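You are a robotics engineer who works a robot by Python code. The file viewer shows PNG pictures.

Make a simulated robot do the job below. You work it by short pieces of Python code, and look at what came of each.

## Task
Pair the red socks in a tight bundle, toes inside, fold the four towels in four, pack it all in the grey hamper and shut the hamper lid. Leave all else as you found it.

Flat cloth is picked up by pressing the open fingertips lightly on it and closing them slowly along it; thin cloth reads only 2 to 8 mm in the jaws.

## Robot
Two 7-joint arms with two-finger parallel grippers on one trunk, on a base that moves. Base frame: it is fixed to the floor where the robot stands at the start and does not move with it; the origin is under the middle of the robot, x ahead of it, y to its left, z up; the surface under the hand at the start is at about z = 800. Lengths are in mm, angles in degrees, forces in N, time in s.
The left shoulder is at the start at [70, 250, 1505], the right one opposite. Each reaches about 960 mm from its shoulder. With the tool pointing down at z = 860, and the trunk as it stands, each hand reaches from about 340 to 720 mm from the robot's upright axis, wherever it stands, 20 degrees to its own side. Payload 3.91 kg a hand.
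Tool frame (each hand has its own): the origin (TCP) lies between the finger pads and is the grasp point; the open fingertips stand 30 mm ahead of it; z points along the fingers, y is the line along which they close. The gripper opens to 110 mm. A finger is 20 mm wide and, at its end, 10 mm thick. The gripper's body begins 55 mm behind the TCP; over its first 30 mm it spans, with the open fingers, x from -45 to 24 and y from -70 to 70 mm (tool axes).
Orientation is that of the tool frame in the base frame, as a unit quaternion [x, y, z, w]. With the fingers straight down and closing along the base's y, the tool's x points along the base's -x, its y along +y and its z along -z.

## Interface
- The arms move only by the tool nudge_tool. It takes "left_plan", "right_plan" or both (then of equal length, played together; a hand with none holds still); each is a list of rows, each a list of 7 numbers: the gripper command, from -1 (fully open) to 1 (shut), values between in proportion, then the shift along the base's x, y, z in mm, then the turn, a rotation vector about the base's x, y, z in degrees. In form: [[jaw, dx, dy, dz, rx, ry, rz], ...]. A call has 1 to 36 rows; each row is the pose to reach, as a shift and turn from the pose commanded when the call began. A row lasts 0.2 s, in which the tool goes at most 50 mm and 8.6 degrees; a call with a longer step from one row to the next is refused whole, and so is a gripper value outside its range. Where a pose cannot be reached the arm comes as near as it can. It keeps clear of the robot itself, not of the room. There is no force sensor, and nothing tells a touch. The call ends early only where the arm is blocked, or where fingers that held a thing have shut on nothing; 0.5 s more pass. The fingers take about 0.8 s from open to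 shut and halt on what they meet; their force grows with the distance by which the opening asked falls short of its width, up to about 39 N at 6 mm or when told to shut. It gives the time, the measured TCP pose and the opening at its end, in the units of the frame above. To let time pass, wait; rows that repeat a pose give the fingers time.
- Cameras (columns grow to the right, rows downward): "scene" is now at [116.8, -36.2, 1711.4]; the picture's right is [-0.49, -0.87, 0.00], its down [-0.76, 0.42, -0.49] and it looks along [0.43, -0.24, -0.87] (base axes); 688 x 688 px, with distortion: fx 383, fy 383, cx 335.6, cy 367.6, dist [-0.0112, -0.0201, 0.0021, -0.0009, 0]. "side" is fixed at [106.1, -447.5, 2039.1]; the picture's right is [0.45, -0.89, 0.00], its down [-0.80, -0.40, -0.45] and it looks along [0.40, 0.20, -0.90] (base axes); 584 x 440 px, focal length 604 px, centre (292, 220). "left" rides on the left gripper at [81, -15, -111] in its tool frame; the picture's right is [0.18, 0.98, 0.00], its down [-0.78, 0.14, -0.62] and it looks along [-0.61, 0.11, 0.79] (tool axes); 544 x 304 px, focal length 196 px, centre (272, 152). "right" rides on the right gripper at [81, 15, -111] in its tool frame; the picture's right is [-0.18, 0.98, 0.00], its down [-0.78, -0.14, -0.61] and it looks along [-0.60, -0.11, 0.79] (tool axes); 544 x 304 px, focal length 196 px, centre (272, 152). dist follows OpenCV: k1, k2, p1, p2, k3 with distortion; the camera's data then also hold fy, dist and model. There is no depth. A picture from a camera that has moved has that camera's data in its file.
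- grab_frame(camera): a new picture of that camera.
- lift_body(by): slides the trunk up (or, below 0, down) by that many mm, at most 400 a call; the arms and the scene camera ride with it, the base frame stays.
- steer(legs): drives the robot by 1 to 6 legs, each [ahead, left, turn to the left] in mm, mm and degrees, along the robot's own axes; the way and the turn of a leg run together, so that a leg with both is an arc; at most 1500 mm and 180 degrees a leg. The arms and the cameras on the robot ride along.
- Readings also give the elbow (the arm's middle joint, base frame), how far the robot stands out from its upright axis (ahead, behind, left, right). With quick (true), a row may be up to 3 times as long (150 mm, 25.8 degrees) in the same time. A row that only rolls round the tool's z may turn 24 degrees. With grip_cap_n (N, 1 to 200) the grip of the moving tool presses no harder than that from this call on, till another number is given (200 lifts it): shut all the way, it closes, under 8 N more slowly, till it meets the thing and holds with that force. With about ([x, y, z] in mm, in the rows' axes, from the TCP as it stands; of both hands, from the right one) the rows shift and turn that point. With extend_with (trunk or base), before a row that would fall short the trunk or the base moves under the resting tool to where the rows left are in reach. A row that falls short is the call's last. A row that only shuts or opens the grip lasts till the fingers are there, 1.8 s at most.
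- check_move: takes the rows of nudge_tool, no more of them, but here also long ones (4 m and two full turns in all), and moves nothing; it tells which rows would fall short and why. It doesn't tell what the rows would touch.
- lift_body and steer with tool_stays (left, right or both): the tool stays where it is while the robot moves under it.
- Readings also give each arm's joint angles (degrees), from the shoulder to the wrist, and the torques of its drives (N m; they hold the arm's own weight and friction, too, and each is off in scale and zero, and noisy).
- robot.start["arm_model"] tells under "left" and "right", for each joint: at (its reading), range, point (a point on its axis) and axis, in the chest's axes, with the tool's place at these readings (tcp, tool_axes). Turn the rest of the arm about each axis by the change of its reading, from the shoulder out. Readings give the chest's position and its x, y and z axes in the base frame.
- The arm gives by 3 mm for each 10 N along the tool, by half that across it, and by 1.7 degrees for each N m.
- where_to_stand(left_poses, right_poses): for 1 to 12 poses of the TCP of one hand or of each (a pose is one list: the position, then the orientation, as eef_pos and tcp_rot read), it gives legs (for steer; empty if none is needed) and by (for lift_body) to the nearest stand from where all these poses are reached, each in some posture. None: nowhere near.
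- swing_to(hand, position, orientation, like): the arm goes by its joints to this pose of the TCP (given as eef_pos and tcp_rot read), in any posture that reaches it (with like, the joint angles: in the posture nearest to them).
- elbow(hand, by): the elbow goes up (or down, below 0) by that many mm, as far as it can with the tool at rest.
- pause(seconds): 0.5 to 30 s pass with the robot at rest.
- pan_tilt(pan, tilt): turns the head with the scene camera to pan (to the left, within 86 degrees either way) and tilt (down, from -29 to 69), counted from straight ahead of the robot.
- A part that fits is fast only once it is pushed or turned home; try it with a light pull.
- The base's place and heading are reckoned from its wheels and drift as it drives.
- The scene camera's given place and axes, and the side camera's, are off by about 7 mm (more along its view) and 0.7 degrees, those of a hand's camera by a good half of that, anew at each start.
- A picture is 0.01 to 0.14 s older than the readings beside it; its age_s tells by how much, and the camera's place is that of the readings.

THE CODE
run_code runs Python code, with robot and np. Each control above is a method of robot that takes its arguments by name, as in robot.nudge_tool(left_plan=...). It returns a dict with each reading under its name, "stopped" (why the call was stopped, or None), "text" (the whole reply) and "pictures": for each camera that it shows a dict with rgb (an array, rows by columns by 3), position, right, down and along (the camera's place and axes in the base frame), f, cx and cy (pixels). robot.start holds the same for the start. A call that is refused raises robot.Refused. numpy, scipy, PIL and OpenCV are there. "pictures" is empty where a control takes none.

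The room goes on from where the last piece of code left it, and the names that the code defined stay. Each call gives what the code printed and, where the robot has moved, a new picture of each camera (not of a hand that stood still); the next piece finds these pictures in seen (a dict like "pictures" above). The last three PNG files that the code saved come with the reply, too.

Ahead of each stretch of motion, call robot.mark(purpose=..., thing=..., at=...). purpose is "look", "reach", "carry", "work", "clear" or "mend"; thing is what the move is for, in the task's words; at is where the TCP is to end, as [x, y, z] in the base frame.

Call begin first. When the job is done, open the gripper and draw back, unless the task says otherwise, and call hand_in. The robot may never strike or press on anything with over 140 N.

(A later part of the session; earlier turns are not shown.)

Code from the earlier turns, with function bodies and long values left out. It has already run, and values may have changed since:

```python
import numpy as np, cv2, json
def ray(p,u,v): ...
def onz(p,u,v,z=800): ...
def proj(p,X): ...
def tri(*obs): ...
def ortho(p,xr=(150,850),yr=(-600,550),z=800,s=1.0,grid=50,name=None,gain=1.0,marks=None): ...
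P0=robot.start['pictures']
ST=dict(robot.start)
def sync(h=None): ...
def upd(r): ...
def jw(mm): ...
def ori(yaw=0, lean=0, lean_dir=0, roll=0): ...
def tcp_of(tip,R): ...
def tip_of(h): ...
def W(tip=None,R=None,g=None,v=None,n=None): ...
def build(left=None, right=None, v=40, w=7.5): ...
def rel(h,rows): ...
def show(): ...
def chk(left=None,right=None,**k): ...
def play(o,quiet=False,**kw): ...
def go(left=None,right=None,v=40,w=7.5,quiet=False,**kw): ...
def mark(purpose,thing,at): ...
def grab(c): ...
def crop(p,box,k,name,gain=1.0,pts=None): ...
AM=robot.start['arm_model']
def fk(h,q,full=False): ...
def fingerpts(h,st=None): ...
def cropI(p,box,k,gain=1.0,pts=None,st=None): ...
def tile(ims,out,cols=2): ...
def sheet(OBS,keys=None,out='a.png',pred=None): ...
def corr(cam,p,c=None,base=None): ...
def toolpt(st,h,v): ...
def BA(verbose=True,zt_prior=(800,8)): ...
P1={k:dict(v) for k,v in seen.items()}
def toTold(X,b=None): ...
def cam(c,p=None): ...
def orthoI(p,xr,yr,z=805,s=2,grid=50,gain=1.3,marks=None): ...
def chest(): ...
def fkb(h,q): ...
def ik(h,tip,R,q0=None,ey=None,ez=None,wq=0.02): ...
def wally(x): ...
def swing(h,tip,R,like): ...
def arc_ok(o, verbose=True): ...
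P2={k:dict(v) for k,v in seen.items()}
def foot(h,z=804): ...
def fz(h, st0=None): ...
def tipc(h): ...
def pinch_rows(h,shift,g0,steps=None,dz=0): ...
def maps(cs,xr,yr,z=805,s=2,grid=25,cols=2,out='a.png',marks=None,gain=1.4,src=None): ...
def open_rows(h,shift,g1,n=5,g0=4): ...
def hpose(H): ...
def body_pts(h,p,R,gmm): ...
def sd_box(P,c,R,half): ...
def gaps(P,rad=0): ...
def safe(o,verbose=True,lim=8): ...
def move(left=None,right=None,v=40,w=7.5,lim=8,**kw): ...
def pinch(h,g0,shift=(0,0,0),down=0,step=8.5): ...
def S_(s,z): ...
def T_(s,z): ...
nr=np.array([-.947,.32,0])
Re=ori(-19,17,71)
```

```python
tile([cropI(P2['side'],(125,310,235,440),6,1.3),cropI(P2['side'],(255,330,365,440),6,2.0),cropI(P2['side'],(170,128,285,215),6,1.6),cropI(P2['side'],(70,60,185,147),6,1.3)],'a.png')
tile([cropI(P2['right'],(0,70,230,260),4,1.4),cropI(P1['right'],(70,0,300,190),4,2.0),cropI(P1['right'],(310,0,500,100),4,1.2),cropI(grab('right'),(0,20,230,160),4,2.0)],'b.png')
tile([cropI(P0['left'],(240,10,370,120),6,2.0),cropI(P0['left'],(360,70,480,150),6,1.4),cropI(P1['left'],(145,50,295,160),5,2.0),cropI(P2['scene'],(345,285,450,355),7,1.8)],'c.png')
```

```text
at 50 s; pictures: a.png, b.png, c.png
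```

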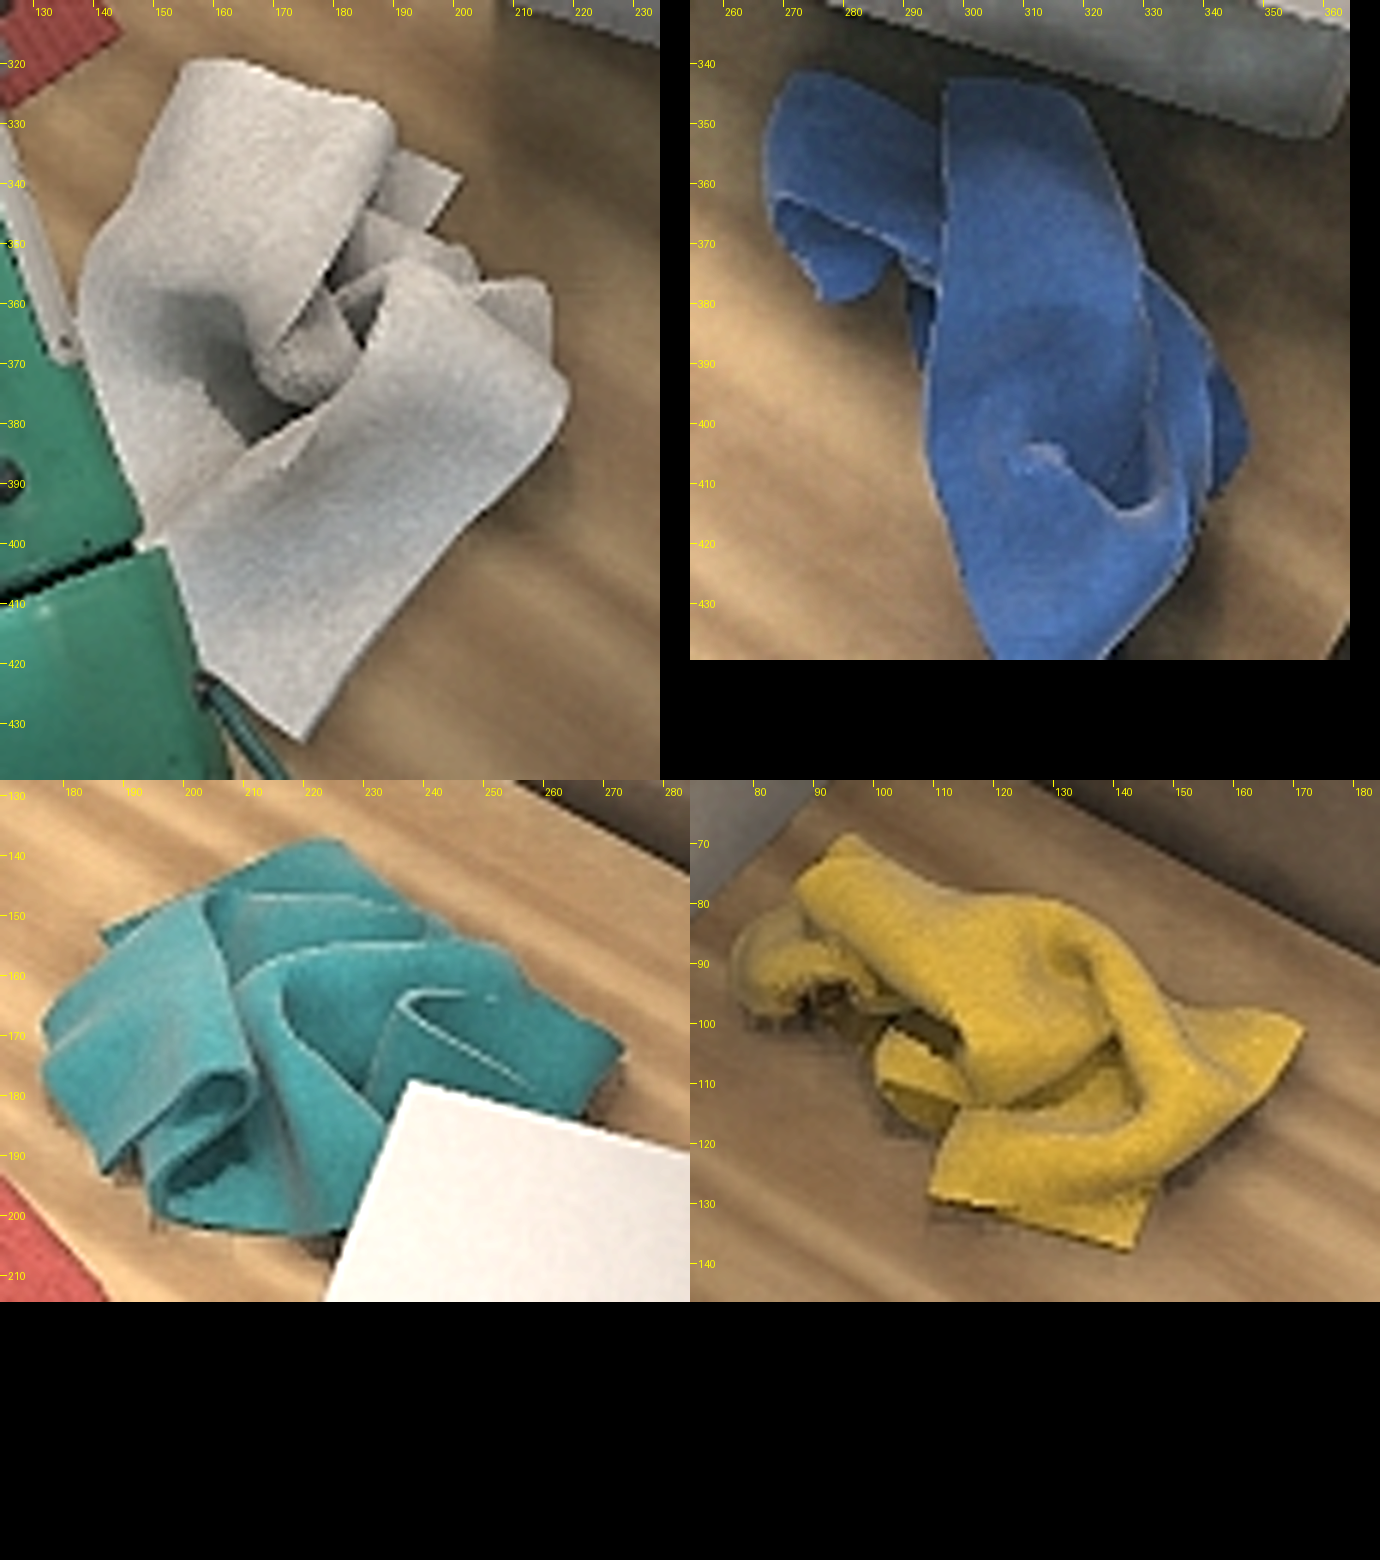

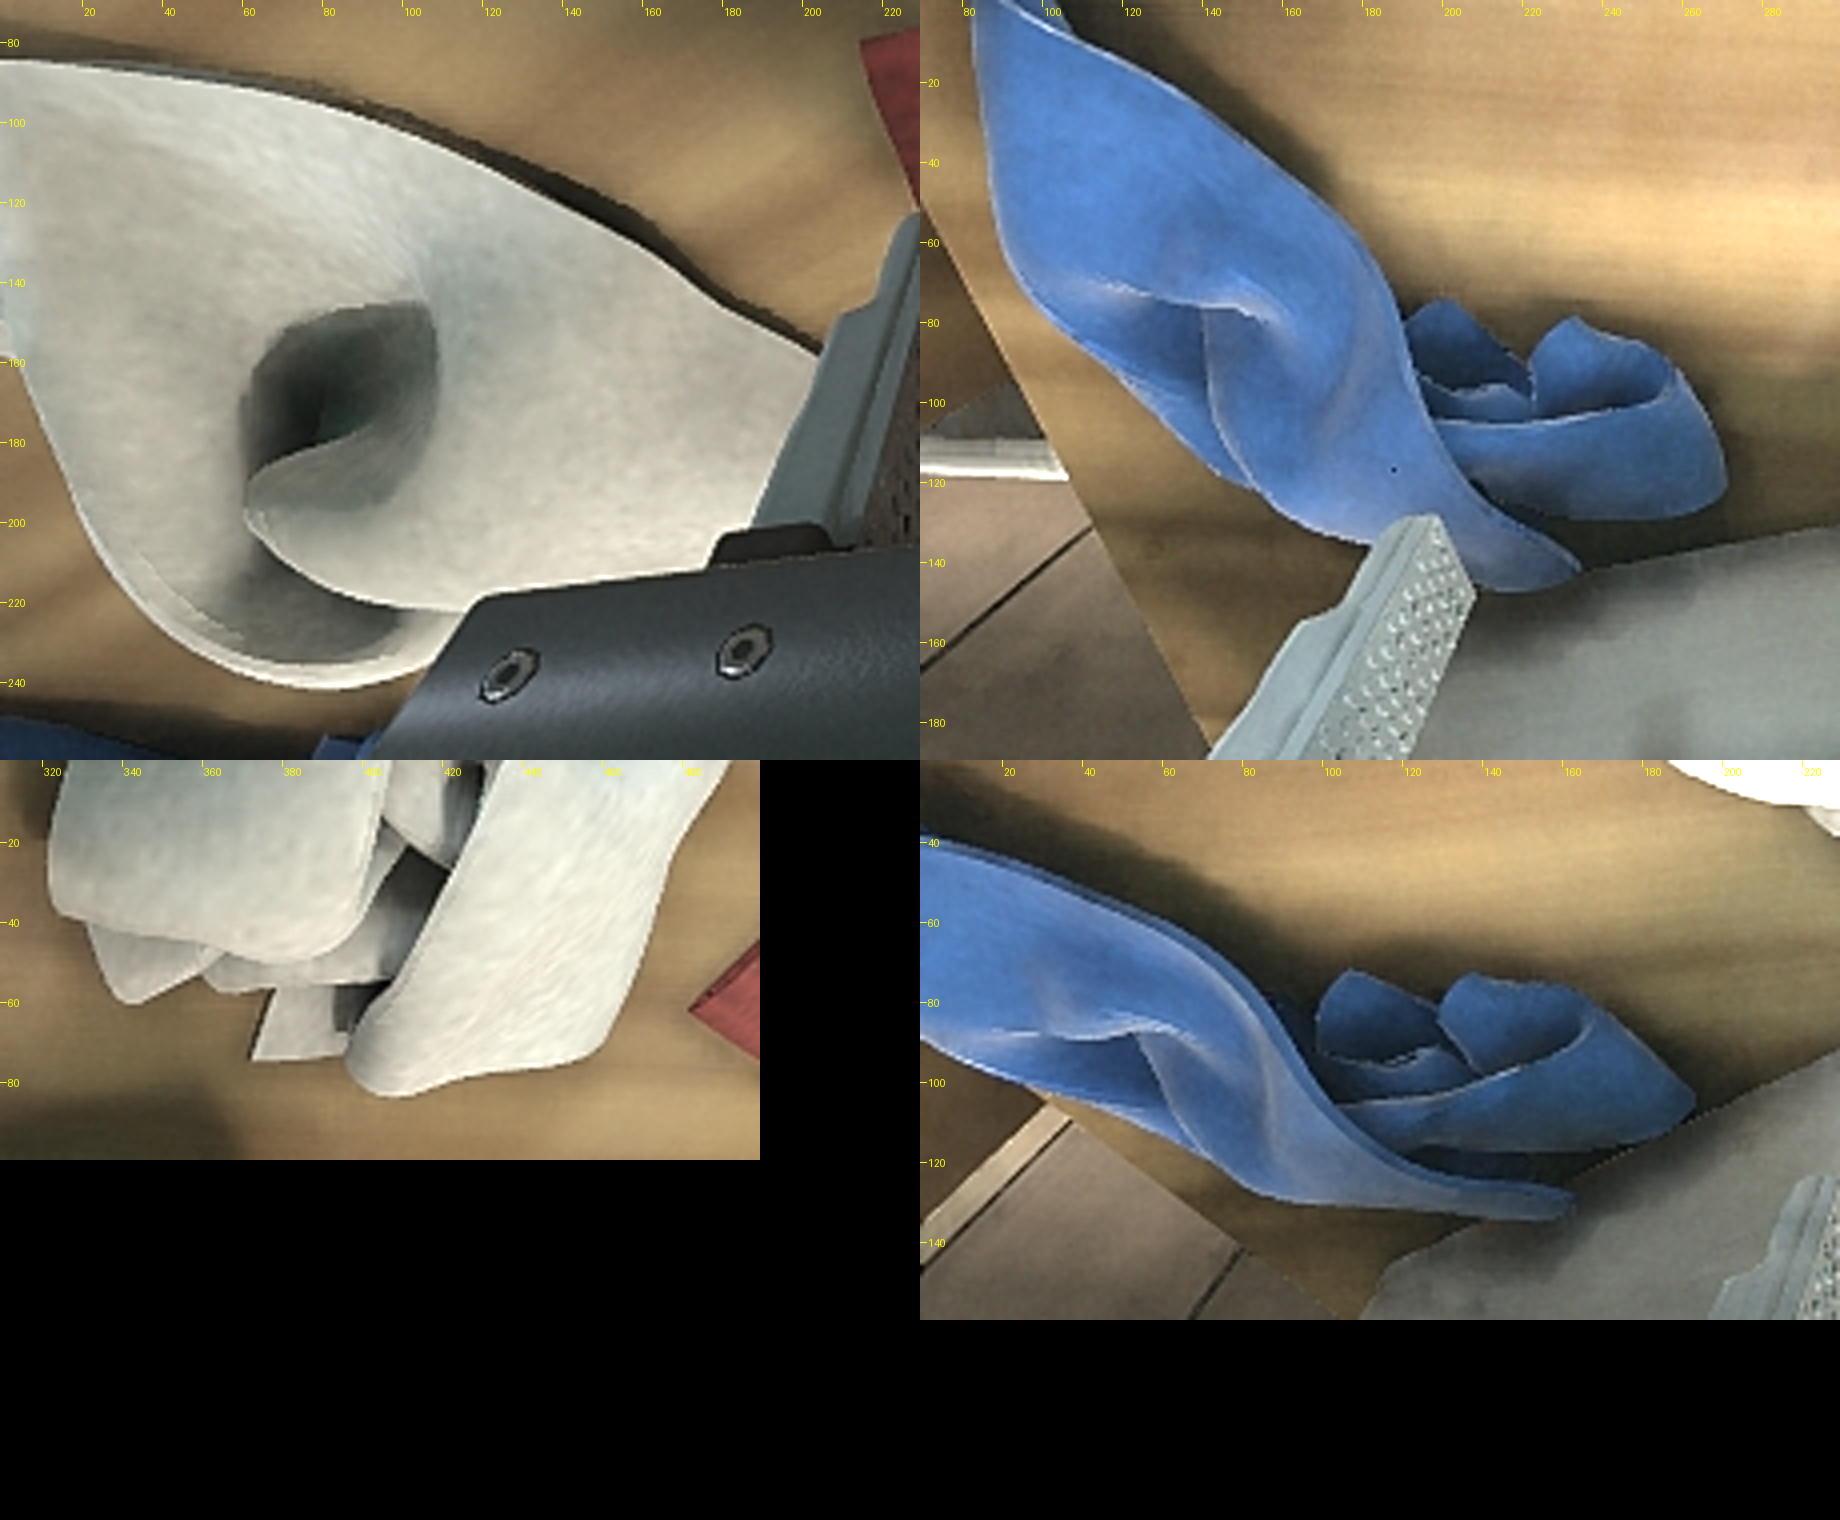

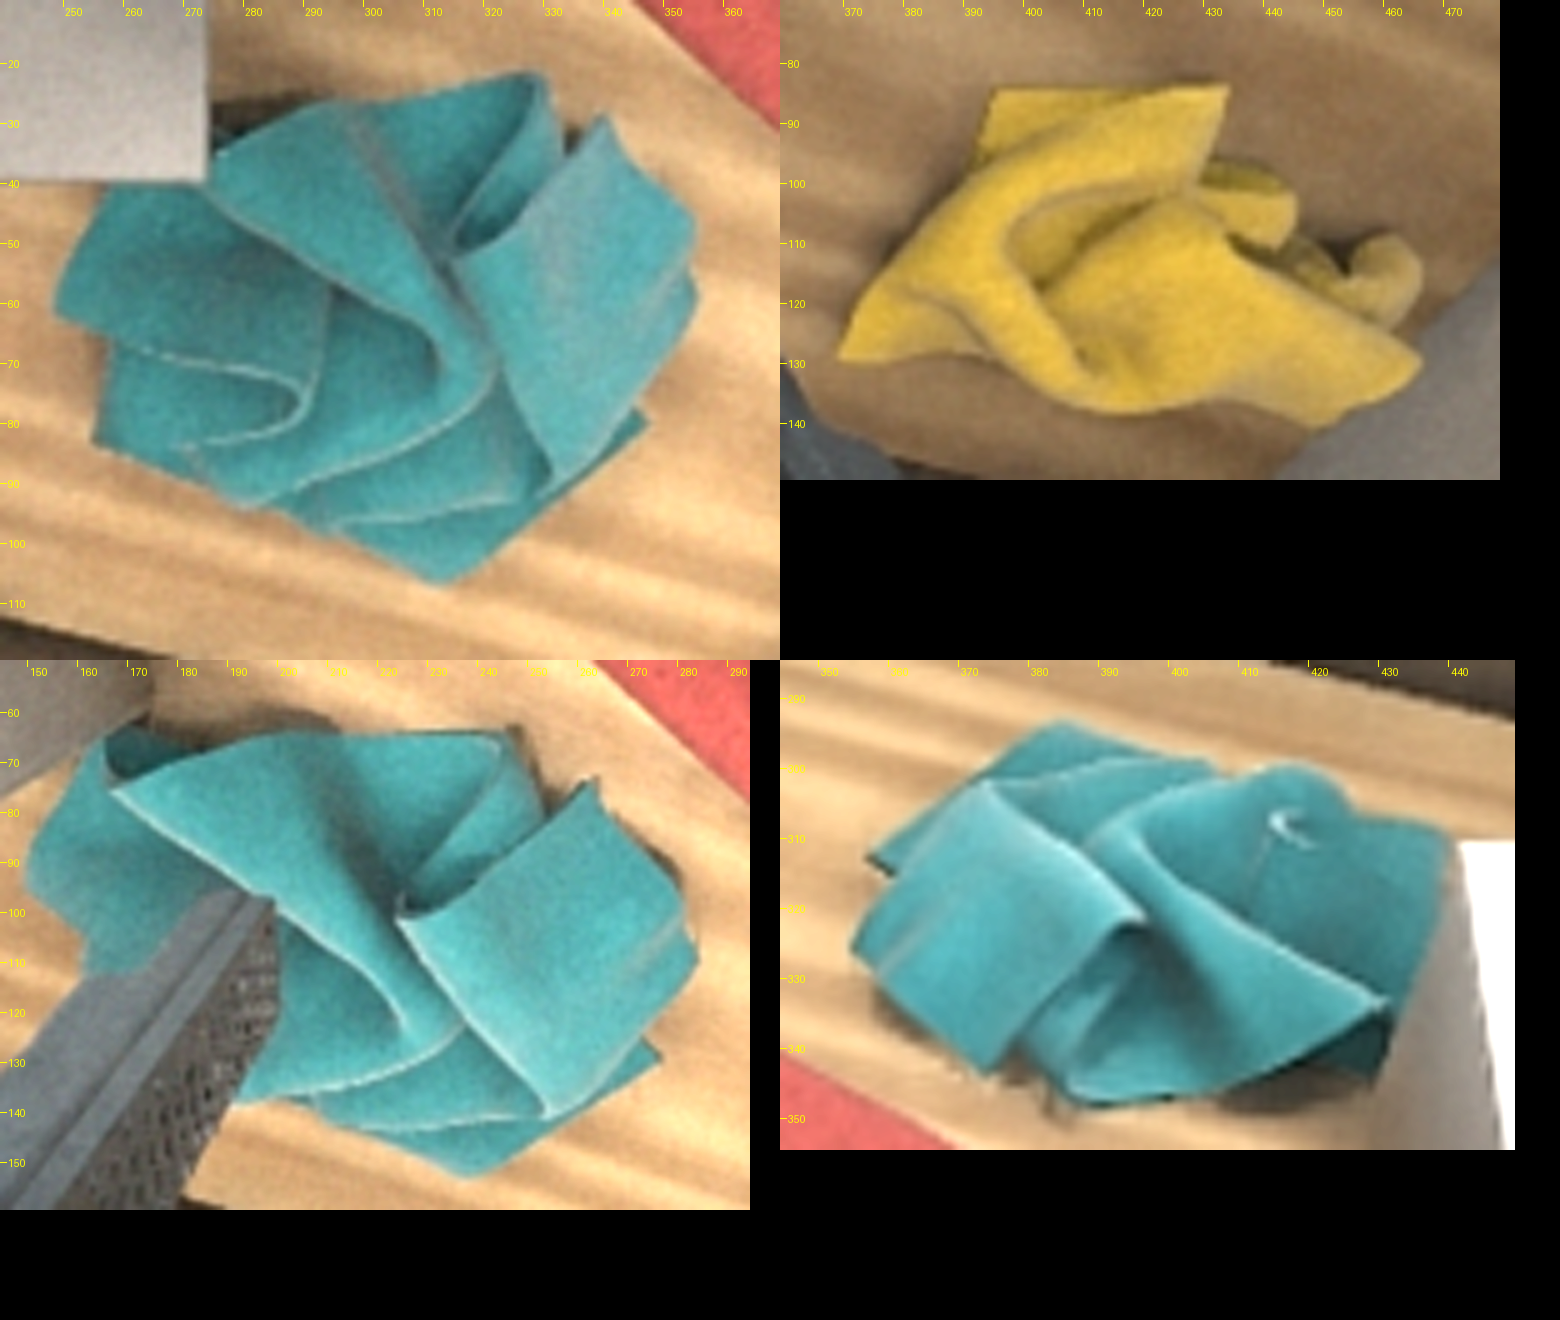

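```python
Sd=cam('side',P1['side'])
print(onz(Sd,0,329,800),onz(Sd,80,388,800),onz(Sd,150,437,800), onz(Sd,175,433,803),onz(Sd,201,339,803))
tile([orthoI(cam('side',P1['side']),(100,440),(-490,30),805,2.6,50,1.6),orthoI(cam('side',P0['side']),(100,440),(-490,30),805,2.6,50,1.6)],'a.png',1)
for yaw,ln in((-50,0),(-50,15),(130,0)):
    R=ori(yaw,ln,-140)
    chk(right=[W([200,-160,900],R,50),W([160,-160,803])]); print(ik('right',[160,-160,803],R))
```

```text
[157.7 262.7 800. ] [133.1  41.9 800. ] [ 117.4 -133.5  800. ] [ 145.1 -173.4  803. ] [ 326.7 -124.5  803. ]
10 rows: every row is in reach
(array([-34.9,  21.1, -14.9, 127.3,   7.9, -87.9,  82.2]), np.float64(0.005072637247891873), array([-153.9, -354. , 1056.6]))
11 rows: every row is in reach
(array([ -25. ,   19.7,  -20.6,  122.3,    6.7, -106.7,   85.2]), np.float64(0.003485548274998575), array([-100.1, -335.5, 1023.8]))
21 rows: every row is in reach
(array([  1.8,  55.9, -67. , 127.3,  21.4, -75.1, -51.3]), np.float64(0.011750138624695474), array([  83.3, -504.3, 1136.3]))
at 50 s; pictures: scene, side, a.png
```

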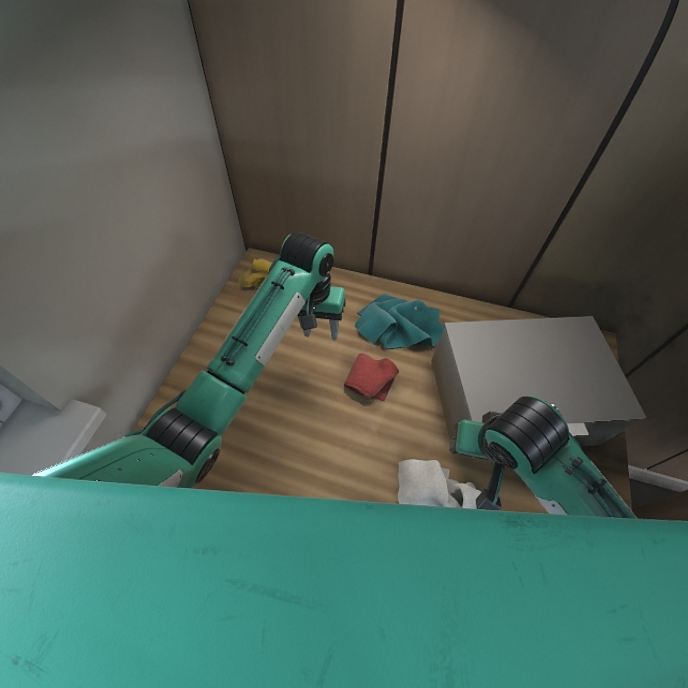

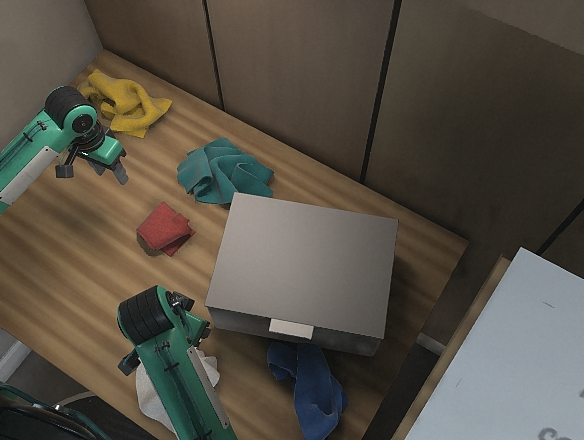

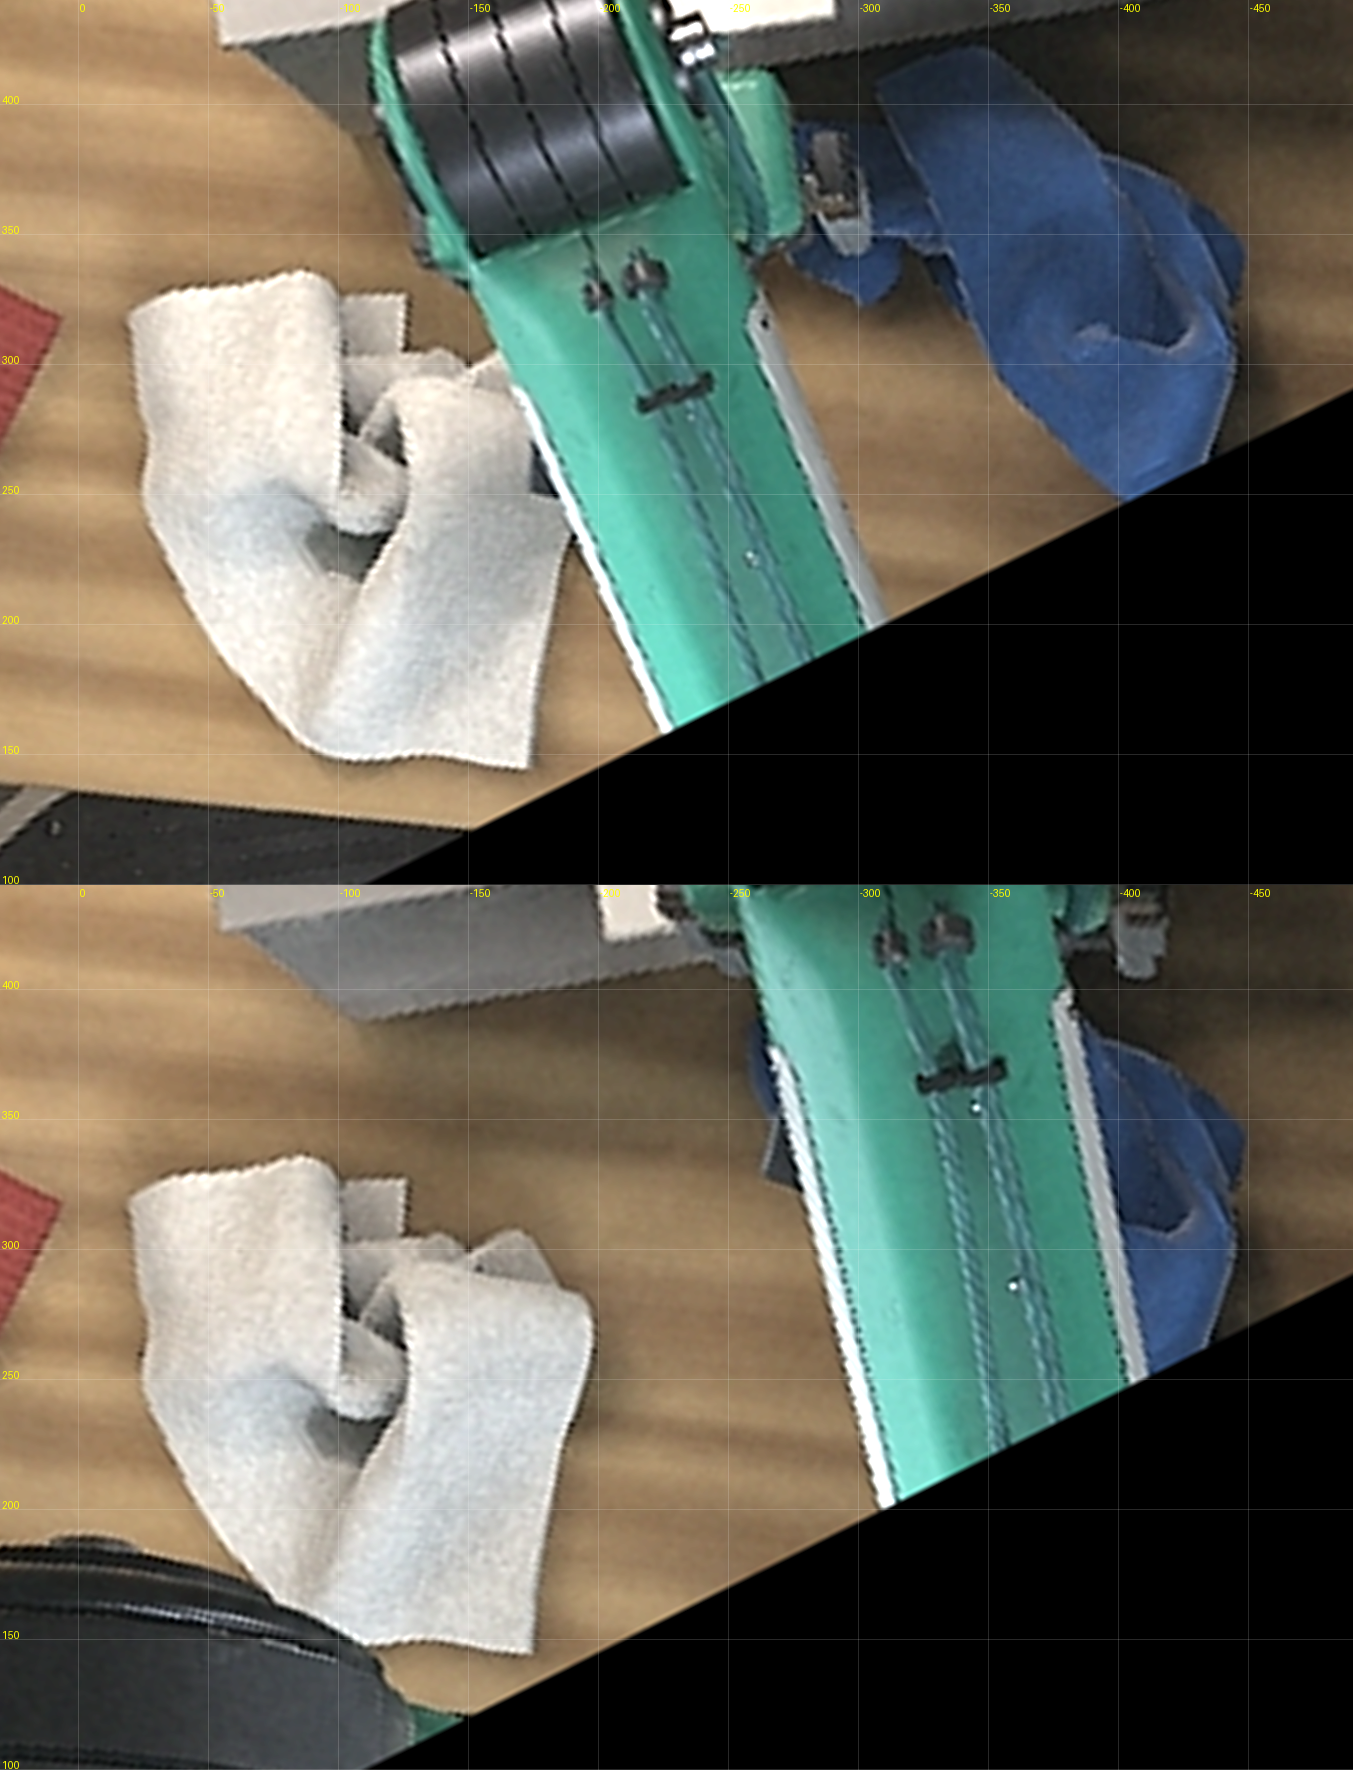

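```python
mark('reach','red socks',[505,72,847])
Rb=ori(-19,0); Rw=ori(-48,0)
move(left=[W([515,120,895],ori(-10,2,-90),42),W([506,74,855],Rb,40,v=25),W([505,72,817],v=13)],
     right=[W([240,-150,935],ori(-22,6,0),55),W([175,-160,880],ori(-42,0),50,v=30),W([157,-163,835],Rw,46,v=16)])
maps(['right','side'],(110,230),(-220,-100),803,5,marks=foot('right',803))
```

```text
left 10 rows; elbow end [ 187.2  261.8 1052.4] ik err 0.0 q6 -104.0 q7 13.0 20.0 {}
right 10 rows; elbow end [-149.5 -371.1 1063.6] ik err 0.0 q6 -107.0 q7 56.0 83.0 {}
rows 10 t 53.5 wall 12
left tip [504.3  71.3 817.7] err [-0.8 -0.7  0.7] w 38.4 elb [184.9, 262.9, 1049.1] q [32.0, -8.9, -40.7, 61.3, 14.0, -91.2, 12.8]
right tip [ 155.6 -162.5  836.3] err [-1.3  0.5  1.3] w 45.3 elb [-149.9, -372.0, 1064.8] q [-35.6, 24.1, -15.6, 133.1, 9.3, -92.0, 83.1]
at 54 s; pictures: scene, right, left, side, a.png
```

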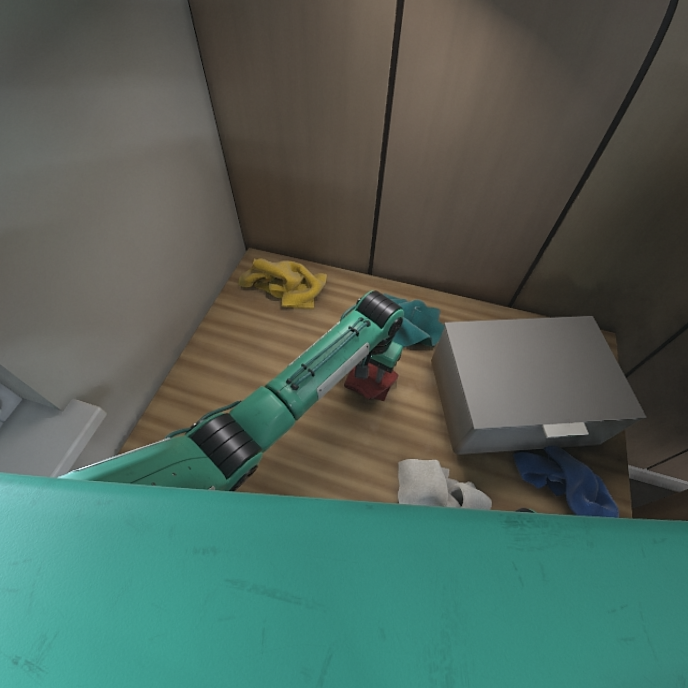

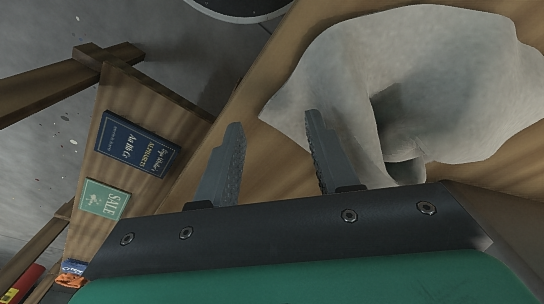

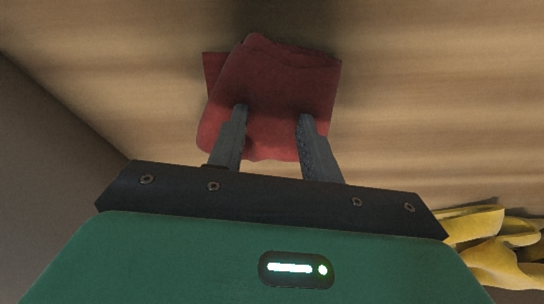

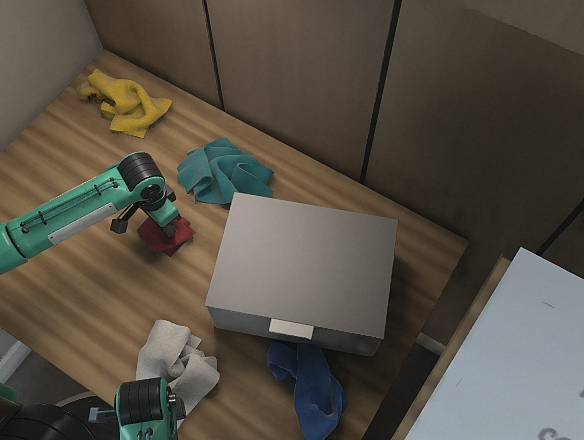

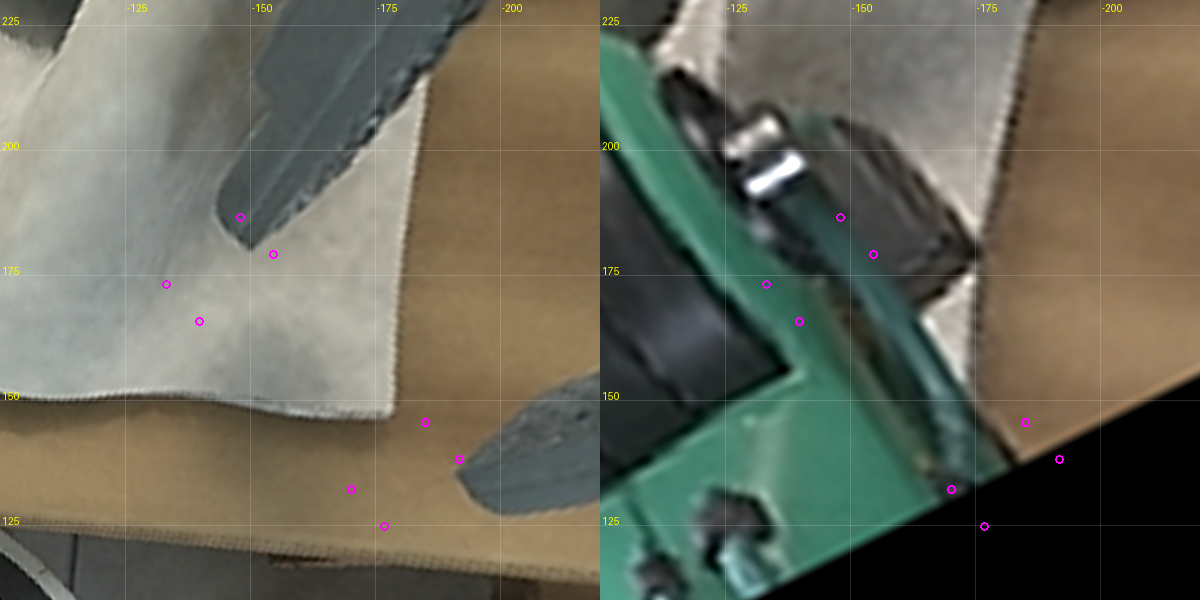

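```python
mark('carry','red socks',[418,-50,844])
Rb=ori(-72,0)
if move(left=[W([503,68,813.5],n=1),W([462,8,813.5],ori(-47,0),v=20),W([418,-50,813.5],Rb,v=20)]):
    mark('clear','red socks',[430,230,1000])
    move(left=[W([418,-49,850],v=18),W([420,40,930],ori(-55,8,-60),50),W([400,230,960],ori(-30,20,-50),60)])
maps(['scene','side'],(330,530),(-140,60),815,3)
```

```text
left 9 rows; elbow end [ 173.9  228.2 1050. ] ik err 0.0 q6 -91.0 q7 -22.0 13.0 {'hand-hamper': (17, 8), 'arm-hamper': (25, 8)}
rows 9 t 55.7 wall 12
left tip [418.2 -49.6 816.1] err [0.1 0.2 2.6] w 38.8 elb [186.0, 240.3, 1054.1] q [32.9, -11.6, -62.9, 64.5, 23.6, -90.3, -19.2]
right tip [ 155.7 -162.5  836.2] err [-1.2  0.5  1.2] w 45.3 elb [-149.9, -372.0, 1064.8] q [-35.6, 24.0, -15.7, 133.1, 9.3, -92.0, 83.1]
left 10 rows; elbow end [  52.   439.7 1010.7] ik err 0.0 q6 -103.0 q7 -19.0 1.0 {'hand-hamper': (17, 0), 'arm-hamper': (34, 0), 'arm-sill': (29, 9), 'elbow-sill': (14, 9)}
rows 10 t 58.6 wall 9
left tip [399.6 230.4 960.7] err [-0.3  0.3  0.7] w 60.5 elb [53.9, 448.0, 1013.0] q [15.2, 19.7, -28.0, 115.5, 34.4, -98.6, 2.0]
right tip [ 156.3 -161.7  836.1] err [-0.6  1.3  1.1] w 45.3 elb [-149.0, -371.8, 1063.8] q [-35.4, 24.0, -15.7, 133.0, 9.4, -92.0, 83.1]
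at 59 s; pictures: scene, left, side, a.png
```

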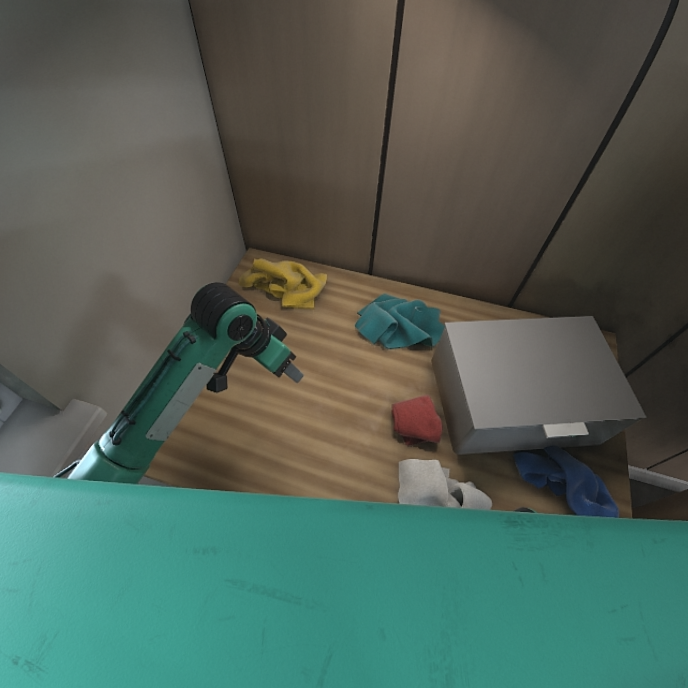

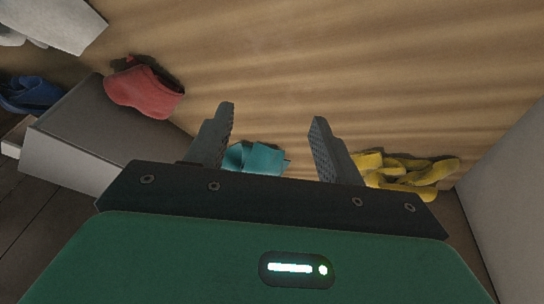

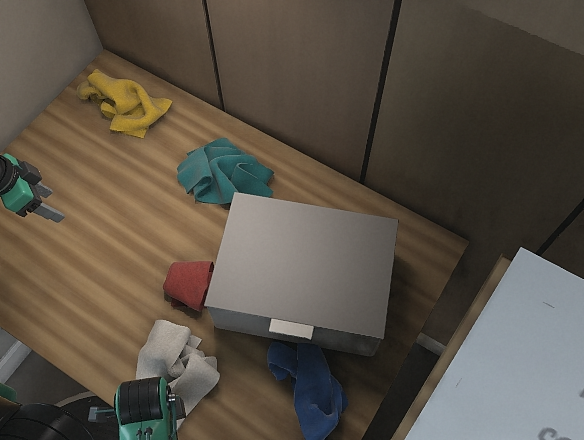

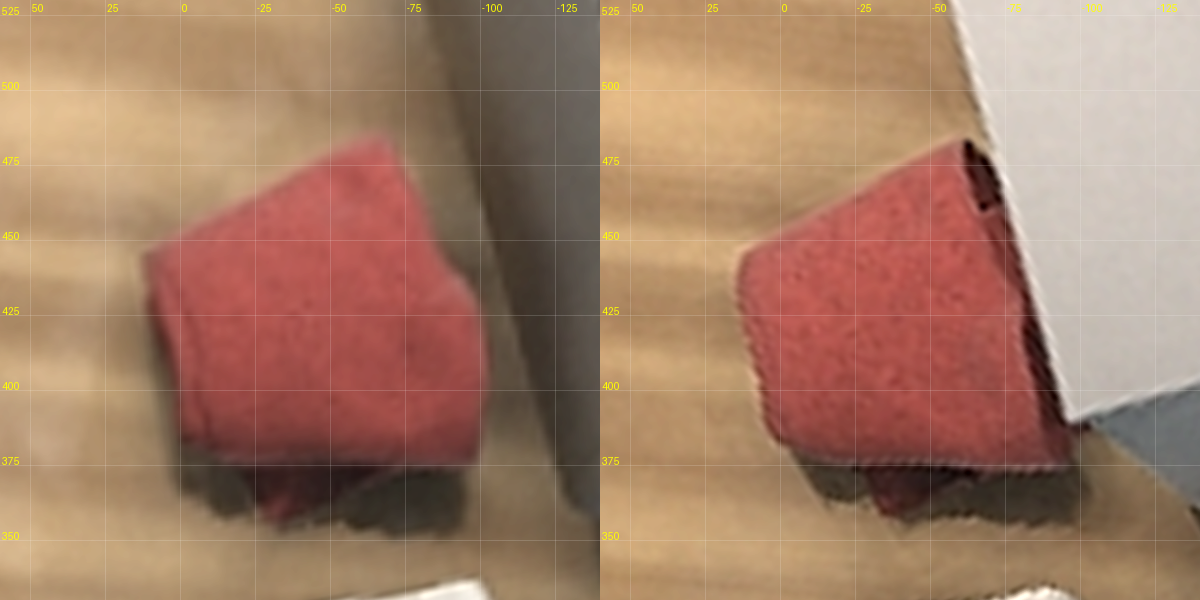

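```python
d=np.array([np.cos(np.radians(42)),np.sin(np.radians(42)),0])
mark('reach','white towel',[158,-167,830])
if move(right=[W([158,-166,815],v=15),W([158,-167,800],v=8)]):
    pass
```

```text
right 4 rows; elbow end [-148.7 -370.5 1062.4] ik err 0.0 q6 -90.0 q7 82.0 83.0 {}
rows 4 t 59.6 wall 1
left tip [399.3 230.5 961.2] err [-0.7  0.4  1.2] w 60.5 elb [53.9, 448.0, 1013.0] q [15.2, 19.7, -28.1, 115.5, 34.3, -98.6, 2.0]
right tip [ 156.7 -165.1  804.8] err [-1.3  1.8  4.8] w 45.3 elb [-150.9, -370.0, 1063.9] q [-35.6, 23.7, -15.6, 128.0, 9.1, -86.8, 82.1]
at 60 s; pictures: scene, right, side
```

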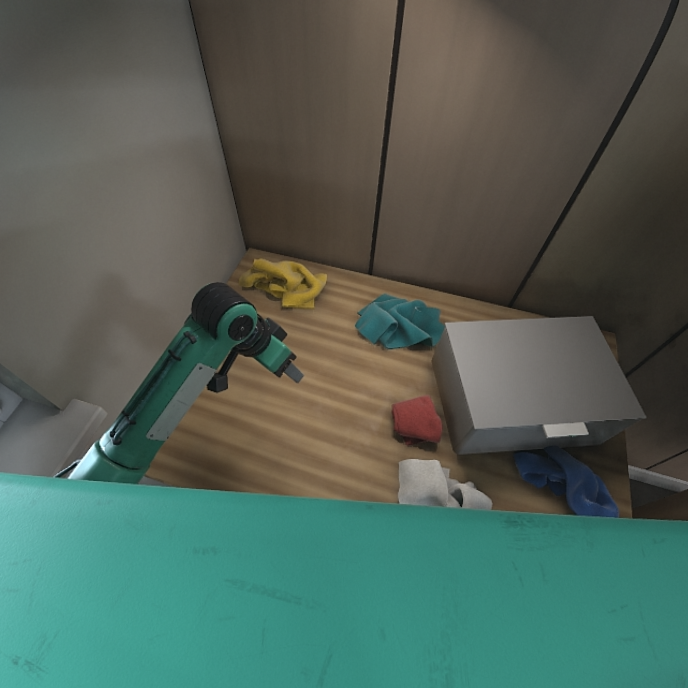

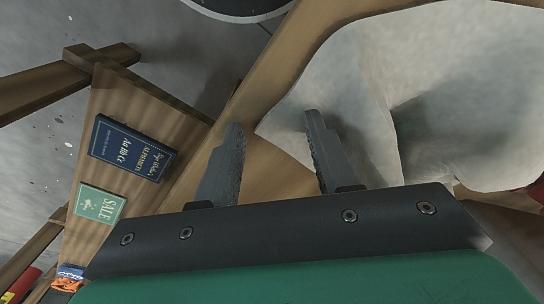

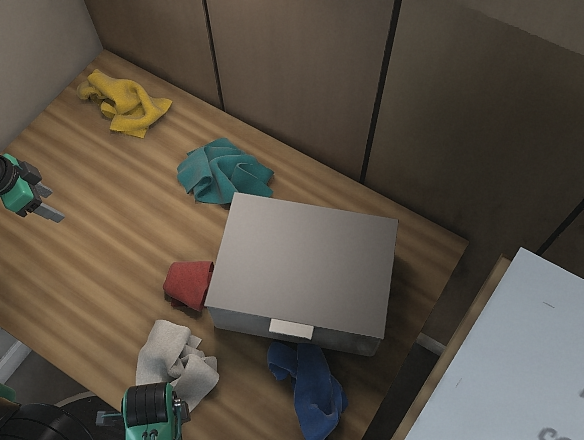

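```python
mark('work','white towel',[168,-158,832])
play({'right':pinch('right',45,13*d,-1.5)})
cropI(grab('right'),(150,20,400,200),5,1.5).save('a.png')
```

```text
rows 7 t 61.1 wall 2
left tip [399.3 230.4 961. ] err [-0.6  0.3  1. ] w 60.5 elb [53.9, 448.0, 1013.0] q [15.3, 19.7, -28.1, 115.5, 34.3, -98.7, 2.0]
right tip [ 165.4 -157.1  805.1] err [-2.4  1.2  3.6] w 3.7 elb [-144.0, -362.0, 1056.1] q [-33.8, 22.7, -16.4, 127.5, 8.6, -88.2, 82.1]
at 61 s; pictures: scene, right, side, a.png
```

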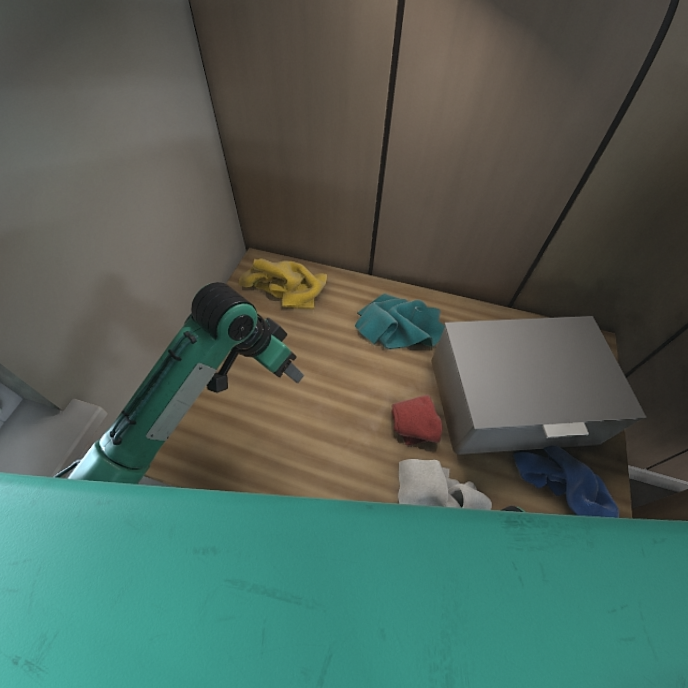

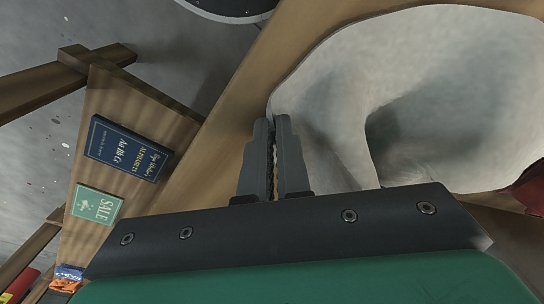

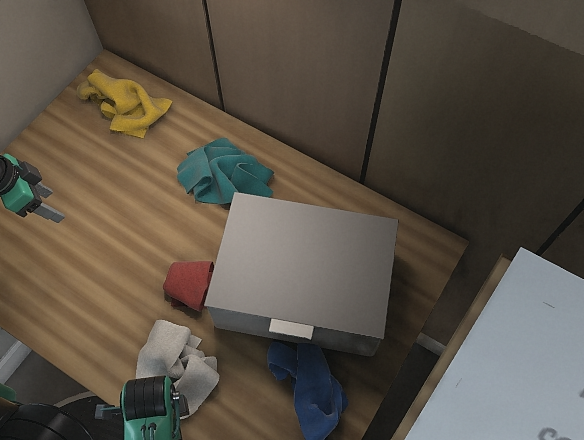

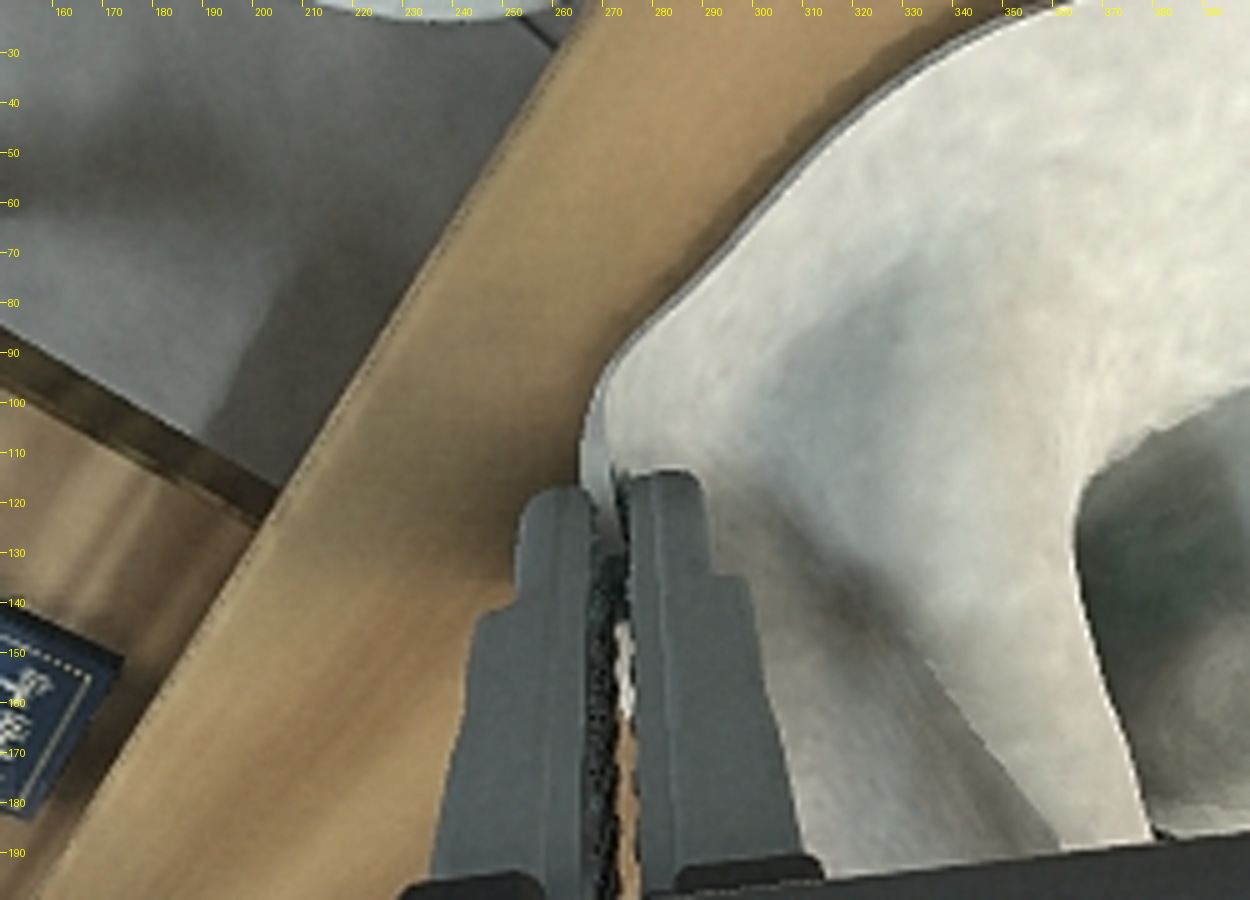

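```python
Rh=ori(-90,48,85)
mark('carry','white towel',tcp_of([430,90,1275],Rh))
o=build(right=[W([205,-125,890],ori(-55,8,40),v=30),W([275,-60,1060],ori(-70,28,55)),W([340,10,1210],ori(-82,42,72)),W([430,90,1275],Rh,v=25)],v=42)
if safe(o): play(o)
```

```text
right 18 rows; elbow end [ 304.  -198.6 1092.1] ik err 50.3 q6 -113.0 q7 57.0 162.0 {}
NOT SAFE
at 61 s; pictures: none, as the robot has not moved
```

```python
def postures(h,tip,R,n=14):
    rng=np.random.default_rng(0); rg=np.array(AM[h]['range']); out=[]
    for k in range(n):
        q0=np.array(ST[h+'_joint angles'])+rng.normal(0,35,7) if k else np.array(ST[h+'_joint angles'])
        q,e,el=ik(h,tip,R,np.clip(q0,rg[:,0]+5,rg[:,1]-5))
        if e<1: out.append((round(float(np.minimum(q-rg[:,0],rg[:,1]-q).min())),q.round(),el.round()))
    return sorted(out,key=lambda a:-a[0])[:3]
for yaw,ln,ld in((-90,48,85),(-90,60,70),(-60,60,60),(-45,60,45),(-45,75,45),(-30,70,30),(0,70,20),(-60,50,30)):
    print(yaw,ln,ld,postures('right',[450,90,1260],ori(yaw,ln,ld),8)[:2])
```

```text
-90 48 85 [(6, array([ 54.,  32., -39., 118.,  81., -81., 166.]), array([ 333., -350., 1184.])), (2, array([  40.,    4.,  -12.,  118.,   61., -113.,  155.]), array([ 292., -172., 1081.]))]
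-90 60 70 [(14, array([  30.,    2.,  -10.,  128.,   51., -101.,  145.]), array([ 239., -170., 1039.])), (11, array([  29.,   -2.,   -7.,  128.,   49., -104.,  142.]), array([ 232., -145., 1037.]))]
-60 60 60 [(12, array([  28.,    0.,  -12.,  132.,   39., -100.,  111.]), array([ 226., -156., 1032.])), (12, array([ 30.,   7., -16., 132.,  43., -95., 117.]), array([ 241., -201., 1041.]))]
-45 60 45 [(8, array([  26.,   -4.,  -18.,  136.,   19., -102.,   88.]), array([ 205., -125., 1025.])), (8, array([ 29.,   4., -22., 136.,  23., -98.,  97.]), array([ 232., -179., 1035.]))]
-45 75 45 [(6, array([ 15.,  -1., -18., 138.,  20., -79.,  84.]), array([ 144., -157.,  995.])), (6, array([ 20.,  11., -24., 138.,  21., -74.,  97.]), array([ 181., -232., 1011.]))]
-30 70 30 [(5, array([ 20.,   0., -30., 139.,  -2., -88.,  72.]), array([ 175., -156., 1007.])), (5, array([ 26.,   8., -35., 139.,   0., -88.,  82.]), array([ 213., -206., 1024.]))]
0 70 20 [(6, array([ 28.,   6., -41., 138., -13., -94.,  49.]), array([ 222., -186., 1029.])), (6, array([ 32.,  11., -46., 138., -11., -96.,  56.]), array([ 252., -217., 1050.]))]
-60 50 30 [(11, array([  58.,   25.,  -53.,  133.,   33., -102.,  143.]), array([ 360., -293., 1190.])), (3, array([  41.,    8.,  -35.,  133.,   17., -112.,  120.]), array([ 300., -192., 1088.]))]
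at 61 s; pictures: none, as the robot has not moved
```

```python
Rh=ori(-70,62,62)
mark('carry','white towel',tcp_of([480,110,1275],Rh))
o=build(right=[W([210,-120,890],ori(-52,10,40),v=30),W([300,-30,1050],ori(-58,36,52)),W([390,60,1190],ori(-65,55,60)),W([480,110,1275],Rh,v=25)],v=42)
if safe(o): play(o)
```

```text
right 19 rows; elbow end [ 202.3  -17.6 1061.1] ik err 33.2 q6 -113.0 q7 53.0 102.0 {}
NOT SAFE
at 61 s; pictures: none, as the robot has not moved
```

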